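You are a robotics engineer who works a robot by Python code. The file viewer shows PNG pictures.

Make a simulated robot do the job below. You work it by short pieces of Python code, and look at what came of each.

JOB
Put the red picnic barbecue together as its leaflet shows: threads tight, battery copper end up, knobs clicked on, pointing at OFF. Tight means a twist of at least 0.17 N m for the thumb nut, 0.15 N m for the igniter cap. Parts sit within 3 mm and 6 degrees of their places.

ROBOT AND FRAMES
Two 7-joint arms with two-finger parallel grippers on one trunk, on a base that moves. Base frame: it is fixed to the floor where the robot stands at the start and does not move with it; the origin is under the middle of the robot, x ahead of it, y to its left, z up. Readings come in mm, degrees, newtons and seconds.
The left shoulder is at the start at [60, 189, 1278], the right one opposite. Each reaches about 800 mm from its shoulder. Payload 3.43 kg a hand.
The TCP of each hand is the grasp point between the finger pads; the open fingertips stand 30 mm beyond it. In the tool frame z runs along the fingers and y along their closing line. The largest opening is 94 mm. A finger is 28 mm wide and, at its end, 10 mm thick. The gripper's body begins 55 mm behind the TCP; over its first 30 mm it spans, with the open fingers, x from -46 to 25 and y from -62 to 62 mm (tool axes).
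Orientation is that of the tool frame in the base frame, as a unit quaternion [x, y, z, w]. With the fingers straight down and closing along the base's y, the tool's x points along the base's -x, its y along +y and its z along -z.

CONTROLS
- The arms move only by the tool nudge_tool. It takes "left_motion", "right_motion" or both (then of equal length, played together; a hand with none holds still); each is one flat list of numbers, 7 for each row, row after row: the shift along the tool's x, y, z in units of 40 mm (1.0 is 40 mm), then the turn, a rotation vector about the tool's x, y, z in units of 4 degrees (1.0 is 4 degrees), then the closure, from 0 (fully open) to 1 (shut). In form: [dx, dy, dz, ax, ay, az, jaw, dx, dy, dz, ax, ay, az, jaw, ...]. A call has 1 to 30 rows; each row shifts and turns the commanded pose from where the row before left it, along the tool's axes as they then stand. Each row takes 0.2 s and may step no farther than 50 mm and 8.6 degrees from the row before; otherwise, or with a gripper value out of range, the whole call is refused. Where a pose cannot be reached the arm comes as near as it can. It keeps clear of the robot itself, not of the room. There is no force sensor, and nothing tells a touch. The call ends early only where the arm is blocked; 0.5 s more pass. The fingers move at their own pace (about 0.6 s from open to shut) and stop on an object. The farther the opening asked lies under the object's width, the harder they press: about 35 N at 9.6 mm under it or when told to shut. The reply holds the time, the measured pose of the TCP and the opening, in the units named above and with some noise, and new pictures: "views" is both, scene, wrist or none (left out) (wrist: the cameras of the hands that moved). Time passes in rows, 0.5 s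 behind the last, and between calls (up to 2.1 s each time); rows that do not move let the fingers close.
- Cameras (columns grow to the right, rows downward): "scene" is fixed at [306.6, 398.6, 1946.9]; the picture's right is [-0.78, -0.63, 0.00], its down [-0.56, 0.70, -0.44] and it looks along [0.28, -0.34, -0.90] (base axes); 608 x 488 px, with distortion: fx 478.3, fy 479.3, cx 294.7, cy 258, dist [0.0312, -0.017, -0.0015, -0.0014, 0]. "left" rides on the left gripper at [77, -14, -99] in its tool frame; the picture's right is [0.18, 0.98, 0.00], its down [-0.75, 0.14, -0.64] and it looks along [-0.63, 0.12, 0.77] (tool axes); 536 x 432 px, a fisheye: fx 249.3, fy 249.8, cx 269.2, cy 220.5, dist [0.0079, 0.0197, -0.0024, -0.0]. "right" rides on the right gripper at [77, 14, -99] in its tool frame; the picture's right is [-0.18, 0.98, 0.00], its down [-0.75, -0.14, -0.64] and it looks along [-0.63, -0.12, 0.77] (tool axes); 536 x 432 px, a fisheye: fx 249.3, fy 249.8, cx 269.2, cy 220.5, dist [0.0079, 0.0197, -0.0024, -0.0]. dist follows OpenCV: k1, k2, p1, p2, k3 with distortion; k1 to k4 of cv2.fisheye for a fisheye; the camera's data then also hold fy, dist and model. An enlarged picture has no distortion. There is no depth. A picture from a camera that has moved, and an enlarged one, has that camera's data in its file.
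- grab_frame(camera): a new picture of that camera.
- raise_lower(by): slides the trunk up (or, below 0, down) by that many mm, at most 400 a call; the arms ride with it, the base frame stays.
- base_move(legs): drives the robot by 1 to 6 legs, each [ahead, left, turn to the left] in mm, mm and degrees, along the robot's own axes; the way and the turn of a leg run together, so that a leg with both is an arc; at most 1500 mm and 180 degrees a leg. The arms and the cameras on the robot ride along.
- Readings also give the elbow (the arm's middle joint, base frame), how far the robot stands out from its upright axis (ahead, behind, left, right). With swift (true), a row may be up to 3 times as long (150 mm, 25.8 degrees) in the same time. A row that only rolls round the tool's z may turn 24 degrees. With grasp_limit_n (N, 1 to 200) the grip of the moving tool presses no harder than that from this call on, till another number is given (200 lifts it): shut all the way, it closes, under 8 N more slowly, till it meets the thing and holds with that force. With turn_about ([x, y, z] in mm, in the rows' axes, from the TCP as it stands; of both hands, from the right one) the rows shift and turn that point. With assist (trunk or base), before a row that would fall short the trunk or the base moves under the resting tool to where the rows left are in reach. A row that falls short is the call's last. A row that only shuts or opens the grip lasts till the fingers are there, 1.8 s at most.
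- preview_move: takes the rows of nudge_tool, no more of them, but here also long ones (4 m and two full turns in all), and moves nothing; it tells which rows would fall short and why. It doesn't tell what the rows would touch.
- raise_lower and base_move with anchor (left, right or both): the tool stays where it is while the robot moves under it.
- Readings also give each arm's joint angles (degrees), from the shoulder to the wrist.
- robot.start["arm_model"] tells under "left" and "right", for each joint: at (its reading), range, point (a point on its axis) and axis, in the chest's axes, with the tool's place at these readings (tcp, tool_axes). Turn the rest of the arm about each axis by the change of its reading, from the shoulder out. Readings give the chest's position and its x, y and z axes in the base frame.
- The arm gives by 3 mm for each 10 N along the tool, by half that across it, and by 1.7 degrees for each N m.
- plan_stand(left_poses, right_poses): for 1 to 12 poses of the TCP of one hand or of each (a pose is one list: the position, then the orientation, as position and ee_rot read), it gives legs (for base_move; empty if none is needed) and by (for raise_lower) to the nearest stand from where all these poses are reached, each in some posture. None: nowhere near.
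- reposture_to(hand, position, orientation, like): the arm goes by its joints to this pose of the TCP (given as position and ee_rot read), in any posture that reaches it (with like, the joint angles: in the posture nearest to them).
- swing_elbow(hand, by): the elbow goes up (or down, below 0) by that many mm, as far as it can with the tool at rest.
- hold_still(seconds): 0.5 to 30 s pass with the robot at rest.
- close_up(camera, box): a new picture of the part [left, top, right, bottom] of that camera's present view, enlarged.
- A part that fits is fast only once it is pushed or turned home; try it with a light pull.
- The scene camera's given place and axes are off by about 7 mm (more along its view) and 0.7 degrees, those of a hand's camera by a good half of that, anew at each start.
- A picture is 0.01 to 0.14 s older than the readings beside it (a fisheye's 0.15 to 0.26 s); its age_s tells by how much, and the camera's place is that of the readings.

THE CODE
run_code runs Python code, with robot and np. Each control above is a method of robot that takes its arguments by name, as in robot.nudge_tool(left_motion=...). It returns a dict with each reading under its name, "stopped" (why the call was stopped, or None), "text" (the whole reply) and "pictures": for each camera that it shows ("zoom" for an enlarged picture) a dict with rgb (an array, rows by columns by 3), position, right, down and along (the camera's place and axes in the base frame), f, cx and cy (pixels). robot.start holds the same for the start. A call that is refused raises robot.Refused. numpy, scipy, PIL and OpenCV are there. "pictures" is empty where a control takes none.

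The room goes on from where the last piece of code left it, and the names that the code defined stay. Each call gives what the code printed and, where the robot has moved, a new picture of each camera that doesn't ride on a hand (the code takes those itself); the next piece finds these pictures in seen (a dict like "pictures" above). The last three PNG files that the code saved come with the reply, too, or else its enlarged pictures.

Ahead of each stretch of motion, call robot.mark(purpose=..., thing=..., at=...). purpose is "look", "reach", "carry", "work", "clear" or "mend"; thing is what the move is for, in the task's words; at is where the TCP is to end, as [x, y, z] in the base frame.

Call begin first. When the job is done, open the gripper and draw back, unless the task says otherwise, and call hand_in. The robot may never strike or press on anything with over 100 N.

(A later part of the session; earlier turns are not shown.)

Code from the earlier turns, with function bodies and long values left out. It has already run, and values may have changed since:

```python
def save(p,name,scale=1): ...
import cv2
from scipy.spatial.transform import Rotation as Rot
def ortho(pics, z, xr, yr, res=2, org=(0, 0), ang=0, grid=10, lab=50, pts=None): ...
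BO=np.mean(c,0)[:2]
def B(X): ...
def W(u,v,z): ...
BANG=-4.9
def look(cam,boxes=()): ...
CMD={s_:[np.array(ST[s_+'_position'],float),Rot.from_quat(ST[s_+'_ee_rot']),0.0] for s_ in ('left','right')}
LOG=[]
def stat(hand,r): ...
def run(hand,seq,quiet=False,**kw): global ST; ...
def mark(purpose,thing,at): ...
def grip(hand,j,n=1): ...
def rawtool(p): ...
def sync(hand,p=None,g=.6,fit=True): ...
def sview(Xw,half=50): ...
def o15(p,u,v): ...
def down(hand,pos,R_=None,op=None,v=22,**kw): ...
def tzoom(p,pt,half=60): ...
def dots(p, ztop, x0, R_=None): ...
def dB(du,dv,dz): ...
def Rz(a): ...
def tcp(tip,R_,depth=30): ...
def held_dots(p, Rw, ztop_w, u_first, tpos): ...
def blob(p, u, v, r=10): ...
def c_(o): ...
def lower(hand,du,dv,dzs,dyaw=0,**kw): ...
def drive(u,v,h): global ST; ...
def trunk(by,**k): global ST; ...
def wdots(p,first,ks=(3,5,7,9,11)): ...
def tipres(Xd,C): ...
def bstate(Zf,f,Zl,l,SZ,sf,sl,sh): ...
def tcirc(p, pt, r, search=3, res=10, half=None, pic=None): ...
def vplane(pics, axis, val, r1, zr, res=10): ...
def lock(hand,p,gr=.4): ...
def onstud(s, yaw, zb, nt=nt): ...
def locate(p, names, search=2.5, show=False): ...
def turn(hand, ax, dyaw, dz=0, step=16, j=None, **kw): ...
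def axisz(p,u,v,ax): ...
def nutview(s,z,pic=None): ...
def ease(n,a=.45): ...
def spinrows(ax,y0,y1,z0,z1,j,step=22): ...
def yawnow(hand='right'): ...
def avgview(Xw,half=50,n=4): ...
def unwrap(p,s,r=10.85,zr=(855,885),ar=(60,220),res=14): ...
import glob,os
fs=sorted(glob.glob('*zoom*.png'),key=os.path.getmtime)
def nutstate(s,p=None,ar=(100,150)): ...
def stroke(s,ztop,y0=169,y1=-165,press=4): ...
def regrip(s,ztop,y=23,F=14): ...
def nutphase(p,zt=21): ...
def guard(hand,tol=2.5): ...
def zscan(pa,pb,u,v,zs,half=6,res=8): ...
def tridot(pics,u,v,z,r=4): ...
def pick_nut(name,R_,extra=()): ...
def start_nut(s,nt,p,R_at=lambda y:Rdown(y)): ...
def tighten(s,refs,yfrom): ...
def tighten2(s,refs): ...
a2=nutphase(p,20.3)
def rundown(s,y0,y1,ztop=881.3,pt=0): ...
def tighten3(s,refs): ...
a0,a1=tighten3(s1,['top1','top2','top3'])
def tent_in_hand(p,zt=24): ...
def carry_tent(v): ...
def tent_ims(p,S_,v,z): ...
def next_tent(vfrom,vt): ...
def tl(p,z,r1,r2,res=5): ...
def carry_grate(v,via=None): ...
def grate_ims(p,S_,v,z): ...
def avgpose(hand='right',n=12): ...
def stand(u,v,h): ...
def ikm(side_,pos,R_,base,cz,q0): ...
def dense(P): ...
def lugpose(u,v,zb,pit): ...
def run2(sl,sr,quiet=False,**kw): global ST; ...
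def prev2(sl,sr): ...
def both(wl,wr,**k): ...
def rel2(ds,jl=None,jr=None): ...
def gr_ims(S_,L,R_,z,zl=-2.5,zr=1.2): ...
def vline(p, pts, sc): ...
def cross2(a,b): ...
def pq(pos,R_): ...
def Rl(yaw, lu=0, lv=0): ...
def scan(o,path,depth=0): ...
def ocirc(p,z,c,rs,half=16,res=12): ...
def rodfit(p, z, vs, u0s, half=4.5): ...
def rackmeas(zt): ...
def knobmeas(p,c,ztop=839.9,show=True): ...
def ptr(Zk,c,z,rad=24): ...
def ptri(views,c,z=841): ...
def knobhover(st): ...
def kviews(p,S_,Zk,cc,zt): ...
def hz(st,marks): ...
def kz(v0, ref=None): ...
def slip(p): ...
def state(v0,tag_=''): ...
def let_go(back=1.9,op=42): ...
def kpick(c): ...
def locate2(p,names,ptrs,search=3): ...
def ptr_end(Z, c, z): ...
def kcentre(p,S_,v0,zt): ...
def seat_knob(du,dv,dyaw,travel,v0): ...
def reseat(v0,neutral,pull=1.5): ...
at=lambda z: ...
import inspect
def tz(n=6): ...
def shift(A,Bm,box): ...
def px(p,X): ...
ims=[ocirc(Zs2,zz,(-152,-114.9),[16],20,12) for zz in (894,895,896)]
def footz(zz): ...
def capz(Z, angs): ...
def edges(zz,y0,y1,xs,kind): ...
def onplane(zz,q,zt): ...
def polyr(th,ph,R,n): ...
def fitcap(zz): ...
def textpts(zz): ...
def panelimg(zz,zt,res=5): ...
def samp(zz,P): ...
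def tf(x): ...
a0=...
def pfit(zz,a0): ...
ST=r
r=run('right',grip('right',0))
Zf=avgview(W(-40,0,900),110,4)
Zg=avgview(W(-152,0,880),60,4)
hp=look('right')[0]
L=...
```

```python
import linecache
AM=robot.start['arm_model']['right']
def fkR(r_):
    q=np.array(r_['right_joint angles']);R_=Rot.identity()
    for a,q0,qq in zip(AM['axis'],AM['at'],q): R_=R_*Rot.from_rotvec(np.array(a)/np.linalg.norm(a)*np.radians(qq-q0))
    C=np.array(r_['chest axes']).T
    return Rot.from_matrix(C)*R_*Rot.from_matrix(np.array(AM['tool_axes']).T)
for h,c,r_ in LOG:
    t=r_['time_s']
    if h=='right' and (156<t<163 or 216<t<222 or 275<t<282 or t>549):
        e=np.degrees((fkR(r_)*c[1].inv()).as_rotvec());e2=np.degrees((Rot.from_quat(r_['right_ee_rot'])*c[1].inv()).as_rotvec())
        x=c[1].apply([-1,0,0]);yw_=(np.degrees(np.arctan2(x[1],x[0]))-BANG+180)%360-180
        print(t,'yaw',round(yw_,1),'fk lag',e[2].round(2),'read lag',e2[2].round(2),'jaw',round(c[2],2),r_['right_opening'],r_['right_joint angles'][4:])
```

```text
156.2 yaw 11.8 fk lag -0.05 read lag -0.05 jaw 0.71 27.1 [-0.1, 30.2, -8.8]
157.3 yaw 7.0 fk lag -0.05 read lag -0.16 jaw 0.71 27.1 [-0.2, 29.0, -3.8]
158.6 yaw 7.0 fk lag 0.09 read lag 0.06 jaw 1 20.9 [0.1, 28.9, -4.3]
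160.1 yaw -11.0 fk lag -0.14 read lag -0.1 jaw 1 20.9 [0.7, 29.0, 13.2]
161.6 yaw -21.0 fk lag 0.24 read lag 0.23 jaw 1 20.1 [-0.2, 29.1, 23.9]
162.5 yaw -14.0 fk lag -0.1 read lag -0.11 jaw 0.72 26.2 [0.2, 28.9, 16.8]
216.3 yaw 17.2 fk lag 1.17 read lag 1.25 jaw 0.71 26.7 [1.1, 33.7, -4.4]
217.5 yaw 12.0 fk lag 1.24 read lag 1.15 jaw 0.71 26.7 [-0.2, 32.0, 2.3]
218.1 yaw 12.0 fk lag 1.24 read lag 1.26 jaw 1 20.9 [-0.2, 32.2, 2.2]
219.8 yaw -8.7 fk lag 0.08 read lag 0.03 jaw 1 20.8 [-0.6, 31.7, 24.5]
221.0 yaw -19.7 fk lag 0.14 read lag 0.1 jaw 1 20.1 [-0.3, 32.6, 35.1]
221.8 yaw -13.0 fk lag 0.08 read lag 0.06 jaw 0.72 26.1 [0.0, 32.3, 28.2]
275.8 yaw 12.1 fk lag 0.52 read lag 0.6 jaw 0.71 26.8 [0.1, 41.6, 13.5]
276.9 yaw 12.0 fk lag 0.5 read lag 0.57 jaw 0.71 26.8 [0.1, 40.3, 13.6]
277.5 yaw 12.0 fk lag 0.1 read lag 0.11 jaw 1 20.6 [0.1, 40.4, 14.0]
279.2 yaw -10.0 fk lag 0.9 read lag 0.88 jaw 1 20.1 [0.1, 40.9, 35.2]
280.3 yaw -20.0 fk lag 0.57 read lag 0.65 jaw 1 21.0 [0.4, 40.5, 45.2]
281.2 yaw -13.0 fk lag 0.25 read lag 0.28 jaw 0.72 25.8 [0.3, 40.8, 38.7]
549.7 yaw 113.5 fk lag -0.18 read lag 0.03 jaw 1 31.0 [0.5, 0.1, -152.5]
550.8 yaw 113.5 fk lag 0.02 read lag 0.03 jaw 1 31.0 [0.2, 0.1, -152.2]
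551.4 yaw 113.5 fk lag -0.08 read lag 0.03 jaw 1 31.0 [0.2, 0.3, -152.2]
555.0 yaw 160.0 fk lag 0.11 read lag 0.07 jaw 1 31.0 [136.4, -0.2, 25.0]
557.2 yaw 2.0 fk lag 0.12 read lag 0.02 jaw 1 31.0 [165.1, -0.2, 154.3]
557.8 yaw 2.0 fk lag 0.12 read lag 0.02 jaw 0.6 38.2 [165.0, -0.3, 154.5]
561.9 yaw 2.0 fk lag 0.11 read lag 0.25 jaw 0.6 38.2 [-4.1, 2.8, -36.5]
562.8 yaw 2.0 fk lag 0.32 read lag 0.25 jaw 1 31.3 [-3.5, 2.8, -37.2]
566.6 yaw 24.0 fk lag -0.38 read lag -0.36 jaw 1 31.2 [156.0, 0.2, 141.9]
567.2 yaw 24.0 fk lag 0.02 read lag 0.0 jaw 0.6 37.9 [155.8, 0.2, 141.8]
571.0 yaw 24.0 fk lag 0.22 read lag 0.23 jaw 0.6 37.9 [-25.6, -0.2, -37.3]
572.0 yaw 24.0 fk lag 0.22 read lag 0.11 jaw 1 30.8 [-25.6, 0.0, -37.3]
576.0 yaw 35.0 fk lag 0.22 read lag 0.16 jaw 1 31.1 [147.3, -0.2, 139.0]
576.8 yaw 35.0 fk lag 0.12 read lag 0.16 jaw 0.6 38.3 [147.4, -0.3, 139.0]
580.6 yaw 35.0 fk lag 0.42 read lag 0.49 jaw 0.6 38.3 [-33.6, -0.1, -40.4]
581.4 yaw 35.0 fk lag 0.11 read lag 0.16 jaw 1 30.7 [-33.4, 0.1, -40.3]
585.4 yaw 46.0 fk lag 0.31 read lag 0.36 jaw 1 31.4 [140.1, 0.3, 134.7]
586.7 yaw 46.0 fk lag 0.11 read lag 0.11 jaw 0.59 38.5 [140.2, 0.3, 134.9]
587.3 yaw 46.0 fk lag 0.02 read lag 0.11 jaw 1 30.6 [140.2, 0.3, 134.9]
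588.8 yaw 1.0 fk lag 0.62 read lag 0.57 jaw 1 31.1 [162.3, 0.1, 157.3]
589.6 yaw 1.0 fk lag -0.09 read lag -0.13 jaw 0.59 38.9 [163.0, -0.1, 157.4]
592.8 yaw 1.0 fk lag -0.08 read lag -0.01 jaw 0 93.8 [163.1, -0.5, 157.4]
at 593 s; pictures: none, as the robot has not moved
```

```python
for h,c,r_ in LOG:
    t=r_['time_s']
    if h=='right' and 440<t<549:
        b=B(np.array(r_['right_position']))
        print(t,b.round(1),'cmd z',round(c[0][2],1),'err',round(b[2]-c[0][2],1),'jaw',round(c[2],2),r_['right_opening'])
print(LOG[-3][2]['text'])
```

```text
441.4 [4.1700e+01 6.0000e-01 1.0222e+03] cmd z 1023.0 err -0.8 jaw 1 20.4
442.8 [  41.3    2.3 1008.6] cmd z 1010.0 err -1.4 jaw 1 20.4
443.9 [  42.4    2.  1003.5] cmd z 1000.8 err 2.7 jaw 1 20.4
444.8 [  40.9    2.8 1000.7] cmd z 1001.8 err -1.1 jaw 0.74 24.4
447.2 [187.1   1.9 916.5] cmd z 919.3 err -2.8 jaw 0.7 27.7
448.3 [1.884e+02 7.000e-01 8.890e+02] cmd z 893.0 err -4.0 jaw 0.74 23.8
449.6 [1.882e+02 8.000e-01 8.893e+02] cmd z 893.0 err -3.7 jaw 1 13.4
453.3 [-151.5 -115.2  971. ] cmd z 974.0 err -3.0 jaw 1 12.9
454.8 [-151.9 -115.6  955.8] cmd z 957.0 err -1.2 jaw 1 12.9
456.4 [-152.7 -115.7  930.2] cmd z 931.5 err -1.3 jaw 1 12.9
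457.1 [-152.1 -116.9  928.7] cmd z 931.5 err -2.8 jaw 0.72 25.8
458.4 [-153.6 -117.   979.1] cmd z 981.5 err -2.4 jaw 0.51 45.7
464.2 [ -81.8 -249.2  883.5] cmd z 885.2 err -1.7 jaw 0.51 45.7
465.4 [ -83.2 -248.3  854.7] cmd z 855.0 err -0.3 jaw 0.51 45.7
466.4 [ -83.3 -247.9  854.8] cmd z 855.0 err -0.2 jaw 1 32.8
469.5 [-151.   -22.8  919.5] cmd z 920.0 err -0.5 jaw 1 32.8
471.1 [-151.5  -20.6  901.6] cmd z 903.0 err -1.4 jaw 1 33.0
472.2 [-151.3  -19.3  901.6] cmd z 895.8 err 5.8 jaw 1 33.1
473.2 [-151.3  -20.3  903.9] cmd z 904.8 err -0.9 jaw 1 32.7
474.0 [-152.5  -20.1  914.6] cmd z 915.8 err -1.2 jaw 1 32.7
475.0 [-153.1  -20.9  903.8] cmd z 902.8 err 1.0 jaw 1 32.6
475.7 [-152.1  -20.5  901. ] cmd z 894.8 err 6.2 jaw 1 32.6
476.5 [-152.1  -20.5  900.9] cmd z 890.0 err 10.9 jaw 1 32.6
477.1 [-152.   -20.5  900.9] cmd z 899.0 err 1.9 jaw 1 32.6
478.3 [-151.8  -19.6  900.8] cmd z 902.6 err -1.8 jaw 1 32.6
479.6 [-152.   -20.5  938.8] cmd z 938.6 err 0.2 jaw 1 32.6
481.6 [-150.9  -21.   898.6] cmd z 887.1 err 11.5 jaw 1 32.8
482.9 [-152.7  -20.7  901.7] cmd z 902.8 err -1.1 jaw 1 32.5
484.0 [-153.1  -20.6  933.8] cmd z 934.8 err -1.0 jaw 1 32.5
485.8 [-151.4  -20.5  897.3] cmd z 891.3 err 6.0 jaw 1 32.5
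486.4 [-151.3  -20.6  897.3] cmd z 897.3 err -0.0 jaw 1 32.5
487.0 [-151.3  -20.6  897.3] cmd z 899.1 err -1.8 jaw 1 32.5
487.4 [-151.3  -20.6  897.3] cmd z 899.9 err -2.6 jaw 1 32.5
488.0 [-152.7  -20.   900.2] cmd z 900.7 err -0.5 jaw 1 32.5
489.3 [-151.2  -20.4  933.3] cmd z 934.7 err -1.4 jaw 1 32.5
491.2 [-151.3  -20.3  897.2] cmd z 891.3 err 5.9 jaw 1 32.5
492.3 [-151.2  -20.3  897.2] cmd z 899.7 err -2.5 jaw 1 32.5
492.8 [-151.2  -20.3  897.2] cmd z 897.8 err -0.6 jaw 1 32.5
493.4 [-152.1  -21.1  895.5] cmd z 897.8 err -2.3 jaw 0.55 42.7
497.2 [-157.7  366.2  883. ] cmd z 883.0 err -0.0 jaw 0.51 46.1
498.4 [-157.5  366.9  854.2] cmd z 853.5 err 0.7 jaw 0.51 46.1
499.4 [-157.3  367.4  854.1] cmd z 855.0 err -0.9 jaw 1 32.7
502.6 [-150.9   48.3  920.8] cmd z 921.0 err -0.2 jaw 1 32.7
504.7 [-153.1   49.3  904. ] cmd z 904.6 err -0.6 jaw 1 32.7
505.8 [-152.9   49.4  900.4] cmd z 895.6 err 4.8 jaw 1 32.4
506.8 [-152.8   49.6  902.9] cmd z 903.3 err -0.4 jaw 1 32.4
507.9 [-153.5   48.7  937. ] cmd z 936.8 err 0.2 jaw 1 32.4
509.7 [-152.    47.2  901.8] cmd z 895.0 err 6.8 jaw 1 32.4
510.6 [-151.9   47.2  901.8] cmd z 903.3 err -1.5 jaw 1 32.4
511.1 [-152.    47.2  901.8] cmd z 901.6 err 0.2 jaw 1 32.4
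511.9 [-152.5   49.4  900.7] cmd z 901.6 err -0.9 jaw 0.55 42.3
518.0 [-139.5  542.8  884.2] cmd z 884.8 err -0.6 jaw 0.51 45.1
519.2 [-139.3  541.4  854.9] cmd z 854.5 err 0.4 jaw 0.51 45.1
520.3 [-139.1  541.4  854.8] cmd z 854.5 err 0.3 jaw 1 32.8
526.2 [-151.5  119.2  920.1] cmd z 921.0 err -0.9 jaw 1 32.8
527.2 [-152.6  119.3  919.3] cmd z 921.0 err -1.7 jaw 1 32.7
528.5 [-151.7  120.8  910.1] cmd z 911.0 err -0.9 jaw 1 32.7
529.6 [-153.1  121.   901.9] cmd z 896.3 err 5.6 jaw 1 32.7
530.7 [-152.8  119.8  904.2] cmd z 904.8 err -0.6 jaw 1 32.7
531.9 [-153.4  120.1  936.1] cmd z 936.9 err -0.8 jaw 1 32.7
533.6 [-151.5  121.   901.5] cmd z 895.1 err 6.4 jaw 1 32.7
534.6 [-151.4  121.   901.5] cmd z 903.3 err -1.8 jaw 1 32.7
537.2 [-152.1  121.1  903.3] cmd z 903.3 err 0.0 jaw 0.55 41.4
541.1 [-159.2  487.2  891.4] cmd z 892.8 err -1.4 jaw 0.53 44.3
542.3 [-158.9  486.   855.8] cmd z 856.7 err -0.9 jaw 0.53 44.3
543.5 [-159.1  485.9  856.2] cmd z 855.9 err 0.3 jaw 1 31.2
548.5 [-154.9 -116.4  957.5] cmd z 958.0 err -0.5 jaw 1 31.2
time_s: 588.8
left_position: [164.3, 317.8, 1073.0]
left_ee_rot: [-0.608, 0.794, 0.001, 0.002]
left_opening: 24.4
left_joint angles: [-7.7, 7.5, 21.6, 119.3, -0.1, 31.3, 19.3]
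left_elbow: [67.6, 174.0, 1492.9]
right_position: [534.1, -294.4, 924.2]
right_ee_rot: [0.029, 1.0, 0.001, -0.001]
right_opening: 31.1
right_joint angles: [106.9, 38.4, 15.5, 126.3, 162.3, 0.1, 157.3]
right_elbow: [508.6, -271.3, 1399.3]
right joints allow a turn about the tool's z of: [10.0, -360.0]
trunk travel left (down, up): [-783.0, 207.0]
robot x, y, heading: [132.7, -71.3, 63.4]
stands out: [406.0, 245.0, 262.0, 519.0]
chest position: [136.9, -68.4, 1211.7]
chest axes: [[0.4502, 0.8929, -0.0005], [-0.8929, 0.4502, 0.0012], [0.0012, -0.0001, 1.0]]
at 593 s; pictures: none, as the robot has not moved
```

```python
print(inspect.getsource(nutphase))
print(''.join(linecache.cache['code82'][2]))
print('nut3 a0,a1',a0[:3],a1[:3]);print('nut2 final',a2[:3])
ims=[]
for nm in ('R18','R19','R20','R21'):
    if nm in globals():
        try:
            a=nutphase(globals()[nm],20 if nm!='R18' else 38.9);print(nm,a[:3]);ims.append(a[3])
        except Exception as e: print(nm,e)
try: save(np.vstack([np.hstack(ims[-3:]),np.hstack([a0[3],a1[3],a2[3]])]),'a.png',1)
except Exception as e: print(e)
import glob,os
fs=sorted(glob.glob('*.png'),key=os.path.getmtime);print(len(fs),fs[:10],os.getcwd())
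```

```text
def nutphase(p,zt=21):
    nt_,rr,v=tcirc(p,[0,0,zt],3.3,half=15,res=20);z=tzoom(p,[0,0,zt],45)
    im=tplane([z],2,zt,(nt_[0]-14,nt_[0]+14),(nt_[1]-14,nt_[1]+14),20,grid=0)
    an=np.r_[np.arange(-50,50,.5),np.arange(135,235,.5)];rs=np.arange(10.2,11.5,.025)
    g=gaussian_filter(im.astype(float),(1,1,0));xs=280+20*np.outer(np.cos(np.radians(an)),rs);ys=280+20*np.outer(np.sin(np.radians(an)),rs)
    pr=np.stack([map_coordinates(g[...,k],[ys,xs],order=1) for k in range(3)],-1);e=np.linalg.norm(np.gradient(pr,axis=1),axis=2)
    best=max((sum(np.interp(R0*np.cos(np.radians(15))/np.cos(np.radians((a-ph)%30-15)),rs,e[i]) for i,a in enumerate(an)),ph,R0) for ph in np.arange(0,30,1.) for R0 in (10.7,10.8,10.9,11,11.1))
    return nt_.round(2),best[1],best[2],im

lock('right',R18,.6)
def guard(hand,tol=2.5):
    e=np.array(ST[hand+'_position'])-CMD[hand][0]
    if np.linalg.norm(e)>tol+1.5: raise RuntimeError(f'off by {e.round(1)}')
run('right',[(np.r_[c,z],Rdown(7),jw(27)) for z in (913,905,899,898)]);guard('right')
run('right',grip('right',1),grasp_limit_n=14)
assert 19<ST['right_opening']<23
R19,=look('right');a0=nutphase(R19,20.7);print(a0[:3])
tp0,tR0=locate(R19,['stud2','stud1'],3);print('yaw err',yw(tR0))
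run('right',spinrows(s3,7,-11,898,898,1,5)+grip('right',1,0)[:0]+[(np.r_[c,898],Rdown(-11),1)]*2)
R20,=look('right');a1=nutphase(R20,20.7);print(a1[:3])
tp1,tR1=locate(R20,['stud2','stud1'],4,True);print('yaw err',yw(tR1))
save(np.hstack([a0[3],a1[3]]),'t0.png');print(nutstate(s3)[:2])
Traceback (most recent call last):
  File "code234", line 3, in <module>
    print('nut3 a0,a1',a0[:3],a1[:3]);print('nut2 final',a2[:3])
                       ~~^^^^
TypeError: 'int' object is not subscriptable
at 593 s; pictures: none, as the robot has not moved
```

```python
for nm in ('a1','a2'):
    v=globals()[nm]
    print(nm,v[:3] if isinstance(v,tuple) else type(v))
ims=[]
for nm in ('R19','R20','R21'):
    try:
        a=nutphase(globals()[nm],20.5);print(nm,a[:3]);ims.append(a[3])
    except Exception as e: print(nm,e)
save(np.hstack(ims),'a.png',1)
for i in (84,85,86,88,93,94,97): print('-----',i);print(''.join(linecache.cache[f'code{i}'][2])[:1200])
```

```text
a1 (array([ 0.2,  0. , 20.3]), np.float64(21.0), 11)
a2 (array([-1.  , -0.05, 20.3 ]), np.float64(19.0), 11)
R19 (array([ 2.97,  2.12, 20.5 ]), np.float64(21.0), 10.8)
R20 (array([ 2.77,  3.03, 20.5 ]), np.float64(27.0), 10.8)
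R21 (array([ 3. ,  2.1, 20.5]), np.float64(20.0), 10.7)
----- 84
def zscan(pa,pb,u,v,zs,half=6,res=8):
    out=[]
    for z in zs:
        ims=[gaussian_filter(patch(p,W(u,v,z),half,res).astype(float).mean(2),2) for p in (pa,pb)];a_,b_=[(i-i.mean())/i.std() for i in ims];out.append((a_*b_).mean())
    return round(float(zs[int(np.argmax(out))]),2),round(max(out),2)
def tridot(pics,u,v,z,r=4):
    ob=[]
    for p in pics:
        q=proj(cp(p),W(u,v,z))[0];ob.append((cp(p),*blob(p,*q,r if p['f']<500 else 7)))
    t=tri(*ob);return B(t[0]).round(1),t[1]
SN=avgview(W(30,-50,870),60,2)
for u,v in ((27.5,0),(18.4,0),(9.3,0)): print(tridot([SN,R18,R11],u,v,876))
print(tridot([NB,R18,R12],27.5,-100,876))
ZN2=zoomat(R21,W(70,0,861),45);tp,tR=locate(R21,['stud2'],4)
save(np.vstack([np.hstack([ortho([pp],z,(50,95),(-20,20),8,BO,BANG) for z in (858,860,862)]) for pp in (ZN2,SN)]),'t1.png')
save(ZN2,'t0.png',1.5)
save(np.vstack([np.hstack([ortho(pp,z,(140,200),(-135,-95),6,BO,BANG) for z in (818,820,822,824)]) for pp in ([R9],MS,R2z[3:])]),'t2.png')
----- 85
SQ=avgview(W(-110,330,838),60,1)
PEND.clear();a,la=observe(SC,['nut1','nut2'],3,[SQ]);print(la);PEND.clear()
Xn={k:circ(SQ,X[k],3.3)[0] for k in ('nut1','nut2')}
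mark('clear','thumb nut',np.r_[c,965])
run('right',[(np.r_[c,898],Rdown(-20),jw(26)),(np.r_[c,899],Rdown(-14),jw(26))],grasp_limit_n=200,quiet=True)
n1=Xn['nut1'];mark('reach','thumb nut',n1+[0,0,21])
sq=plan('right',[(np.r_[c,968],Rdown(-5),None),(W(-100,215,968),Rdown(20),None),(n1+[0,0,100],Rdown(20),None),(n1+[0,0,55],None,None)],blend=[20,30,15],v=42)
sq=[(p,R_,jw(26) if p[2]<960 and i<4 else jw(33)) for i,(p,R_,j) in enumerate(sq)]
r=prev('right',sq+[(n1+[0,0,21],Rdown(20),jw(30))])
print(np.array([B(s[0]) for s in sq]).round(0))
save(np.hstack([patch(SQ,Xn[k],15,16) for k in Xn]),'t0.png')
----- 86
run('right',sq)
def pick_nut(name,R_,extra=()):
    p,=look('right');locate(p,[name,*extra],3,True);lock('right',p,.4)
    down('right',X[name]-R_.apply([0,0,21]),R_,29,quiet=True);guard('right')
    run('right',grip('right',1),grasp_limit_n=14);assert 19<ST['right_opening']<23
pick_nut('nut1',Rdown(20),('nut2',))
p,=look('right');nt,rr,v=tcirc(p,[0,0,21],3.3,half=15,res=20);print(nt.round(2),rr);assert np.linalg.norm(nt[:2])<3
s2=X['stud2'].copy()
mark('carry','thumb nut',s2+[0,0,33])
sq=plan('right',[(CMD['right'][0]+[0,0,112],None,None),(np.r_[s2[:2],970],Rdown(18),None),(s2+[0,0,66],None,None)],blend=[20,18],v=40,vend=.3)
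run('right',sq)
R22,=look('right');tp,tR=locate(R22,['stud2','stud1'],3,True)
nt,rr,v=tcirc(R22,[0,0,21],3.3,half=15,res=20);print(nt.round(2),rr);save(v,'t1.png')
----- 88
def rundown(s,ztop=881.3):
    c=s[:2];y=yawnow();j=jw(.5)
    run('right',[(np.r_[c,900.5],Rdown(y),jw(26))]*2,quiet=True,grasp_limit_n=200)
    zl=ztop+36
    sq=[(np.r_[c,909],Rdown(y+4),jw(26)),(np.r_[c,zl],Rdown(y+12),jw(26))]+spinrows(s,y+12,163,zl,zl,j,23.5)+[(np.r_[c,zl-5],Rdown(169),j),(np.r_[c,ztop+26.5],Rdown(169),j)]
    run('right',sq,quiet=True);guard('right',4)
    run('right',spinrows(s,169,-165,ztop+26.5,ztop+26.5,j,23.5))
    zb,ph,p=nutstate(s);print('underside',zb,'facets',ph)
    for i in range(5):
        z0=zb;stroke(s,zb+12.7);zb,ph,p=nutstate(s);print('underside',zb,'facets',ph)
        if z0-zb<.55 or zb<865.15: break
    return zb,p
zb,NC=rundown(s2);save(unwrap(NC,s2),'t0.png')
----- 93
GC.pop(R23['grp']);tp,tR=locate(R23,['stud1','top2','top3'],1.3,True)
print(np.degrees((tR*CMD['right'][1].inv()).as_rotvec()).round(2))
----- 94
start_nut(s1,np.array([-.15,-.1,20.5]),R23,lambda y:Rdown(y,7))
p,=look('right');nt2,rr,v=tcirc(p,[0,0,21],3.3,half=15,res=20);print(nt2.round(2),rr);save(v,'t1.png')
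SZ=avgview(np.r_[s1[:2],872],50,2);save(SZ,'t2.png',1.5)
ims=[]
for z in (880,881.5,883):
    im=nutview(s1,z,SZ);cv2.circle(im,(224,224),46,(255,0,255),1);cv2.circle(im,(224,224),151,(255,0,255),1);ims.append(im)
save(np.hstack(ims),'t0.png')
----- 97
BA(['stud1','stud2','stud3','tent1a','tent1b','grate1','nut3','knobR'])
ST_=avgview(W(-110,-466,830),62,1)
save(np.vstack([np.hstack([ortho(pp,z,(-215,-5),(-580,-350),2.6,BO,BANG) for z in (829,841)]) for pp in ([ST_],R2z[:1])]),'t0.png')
at 593 s; pictures: a.png
```

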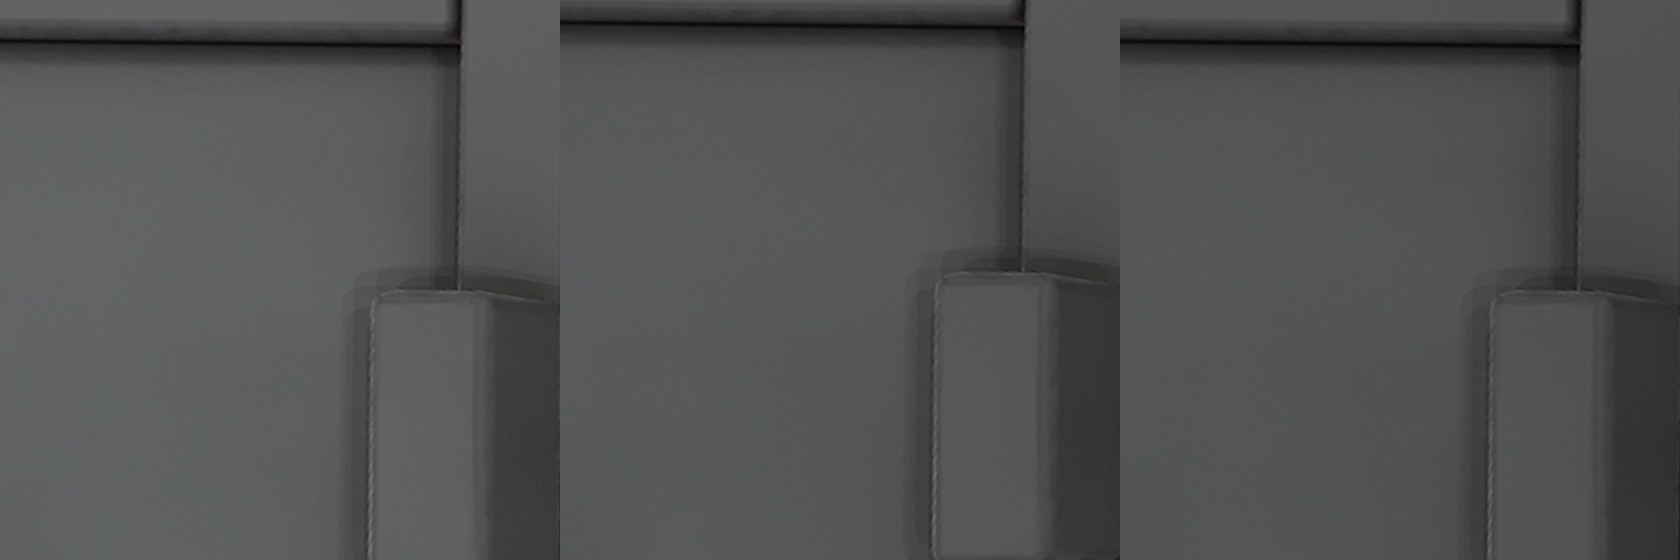

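```python
rows=[]
for nm in ('z7','z8','z9','z10','z13','z14','z15','z16'):
    zz=globals()[nm];E,yc,yf,bx=fitcap(zz);x0=int(bx[0]+bx[2]/2);y0=int(bx[1]+bx[3]/2)
    c=zz['rgb'][y0-62:y0+62,x0-66:x0+66].astype(np.float32);g=c[...,0]
    g=cv2.resize(g,None,fx=3.5,fy=3.5,interpolation=cv2.INTER_CUBIC);hp_=g-cv2.GaussianBlur(g,(0,0),9)
    im=np.clip(128+hp_*9,0,255).astype(np.uint8);cv2.putText(im,nm,(5,20),0,.7,255,2);rows.append(im)
save(np.dstack([np.vstack([np.hstack(rows[:4]),np.hstack(rows[4:])])]*3),'a.png',1)
# do the joints themselves show the give along the tool?
def fkP(r_):
    q=np.array(r_['right_joint angles']);p=np.array(AM['tcp'],float)
    for a,pt,q0,qq in list(zip(AM['axis'],AM['point'],AM['at'],q))[::-1]:
        p=np.array(pt)+Rot.from_rotvec(np.array(a)/np.linalg.norm(a)*np.radians(qq-q0)).apply(p-np.array(pt))
    return np.array(r_['chest position'])+np.array(r_['chest axes']).T@p
for h,c,r_ in LOG:
    if h=='right' and 474<r_['time_s']<484: print(r_['time_s'],round(c[0][2],1),r_['right_position'][2],fkP(r_)[2].round(1))
```

```text
475.0 902.8 903.8 903.7
475.7 894.8 901.0 900.6
476.5 890.0 900.9 899.8
477.1 899.0 900.9 900.7
478.3 902.6 900.8 902.0
479.6 938.6 938.8 938.1
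481.6 887.1 898.6 897.9
482.9 902.8 901.7 902.3
at 593 s; pictures: a.png
```

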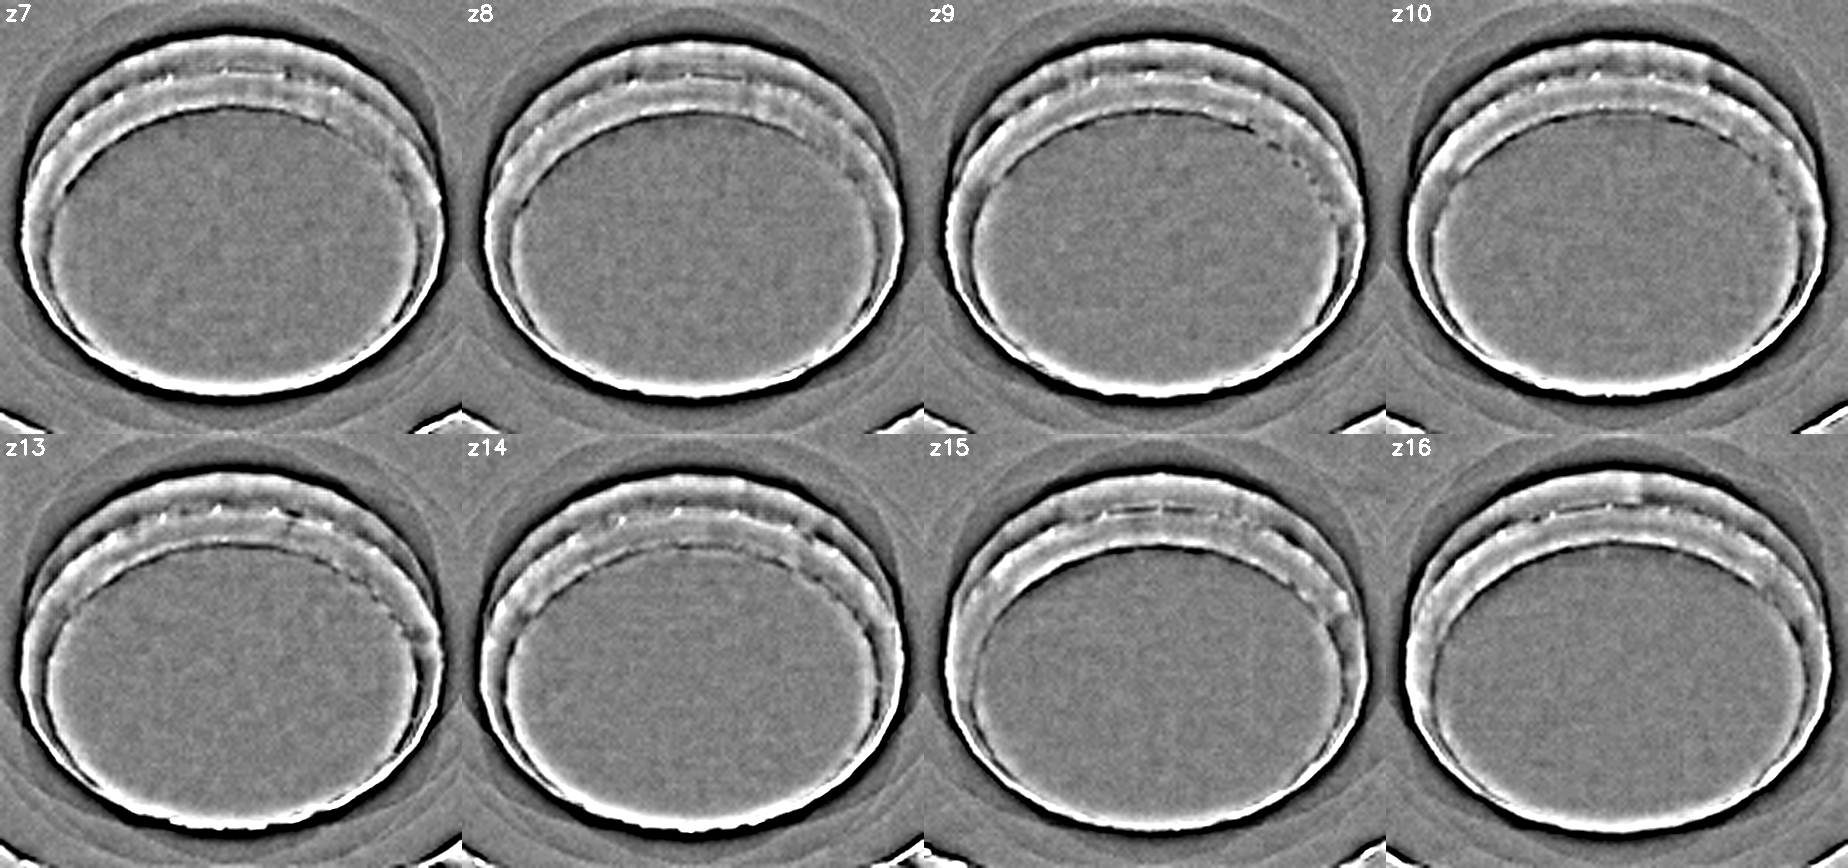

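```python
mark('clear','picnic barbecue',CMD['left'][0])
r=robot.nudge_tool(left_motion=[0,0,0,0,0,0,0],views='none',grasp_limit_n=200)
print(r['left_opening'],r['right_opening'],r['stopped'],B(np.array(r['right_position'])).round(0))
Zf=avgview(W(-40,0,900),110,2);save(Zf['rgb'],'a.png',2)
```

```text
94.0 93.8 None [-151. -117. 1064.]
at 594 s; pictures: scene, a.png
```

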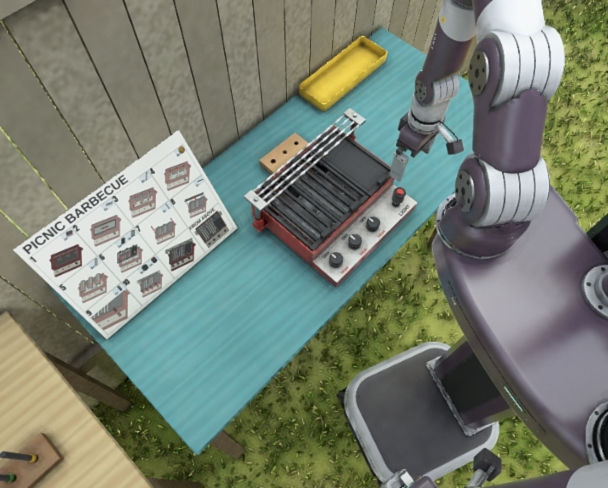

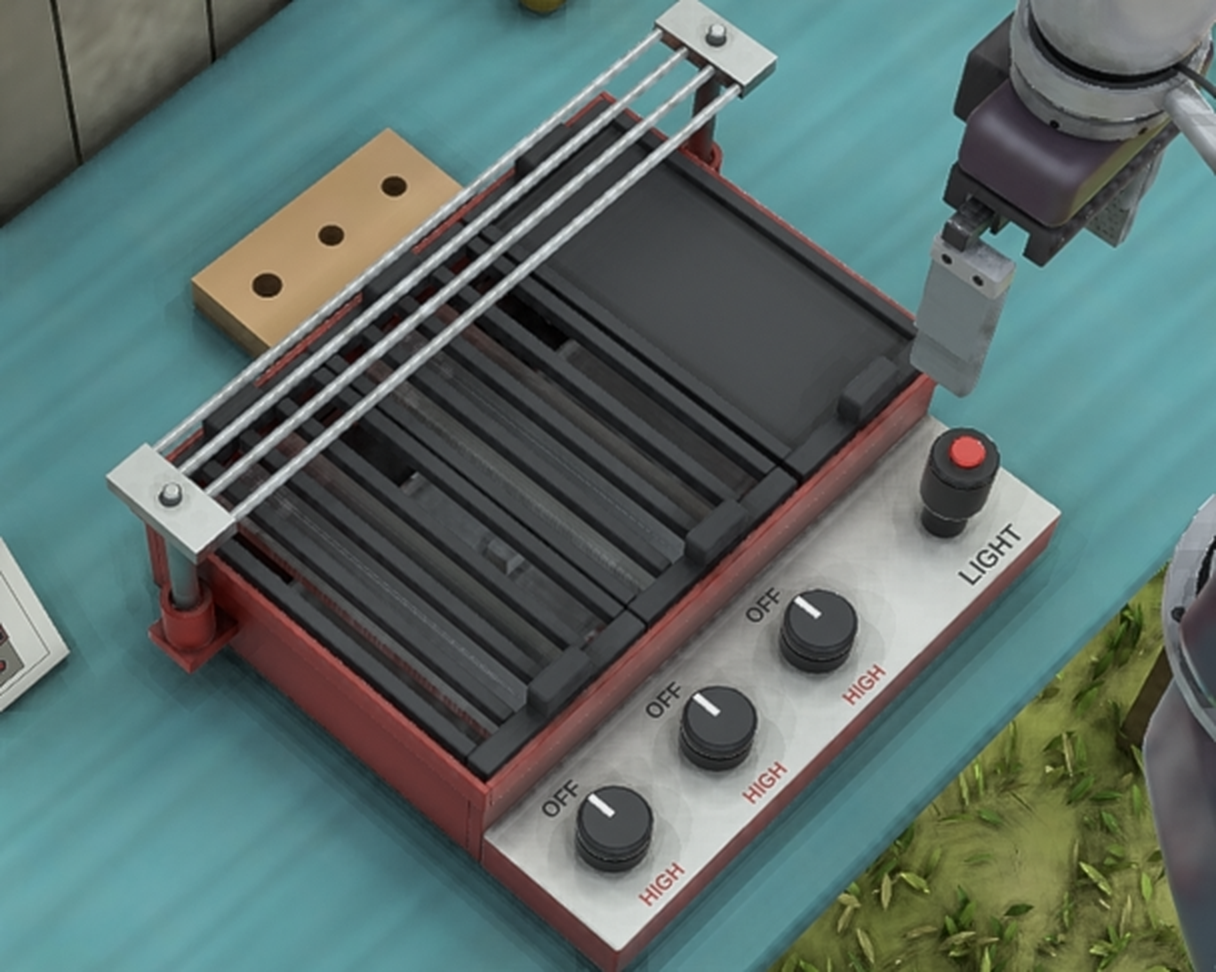

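Request:
hand_in()

```text
Handed in.
```

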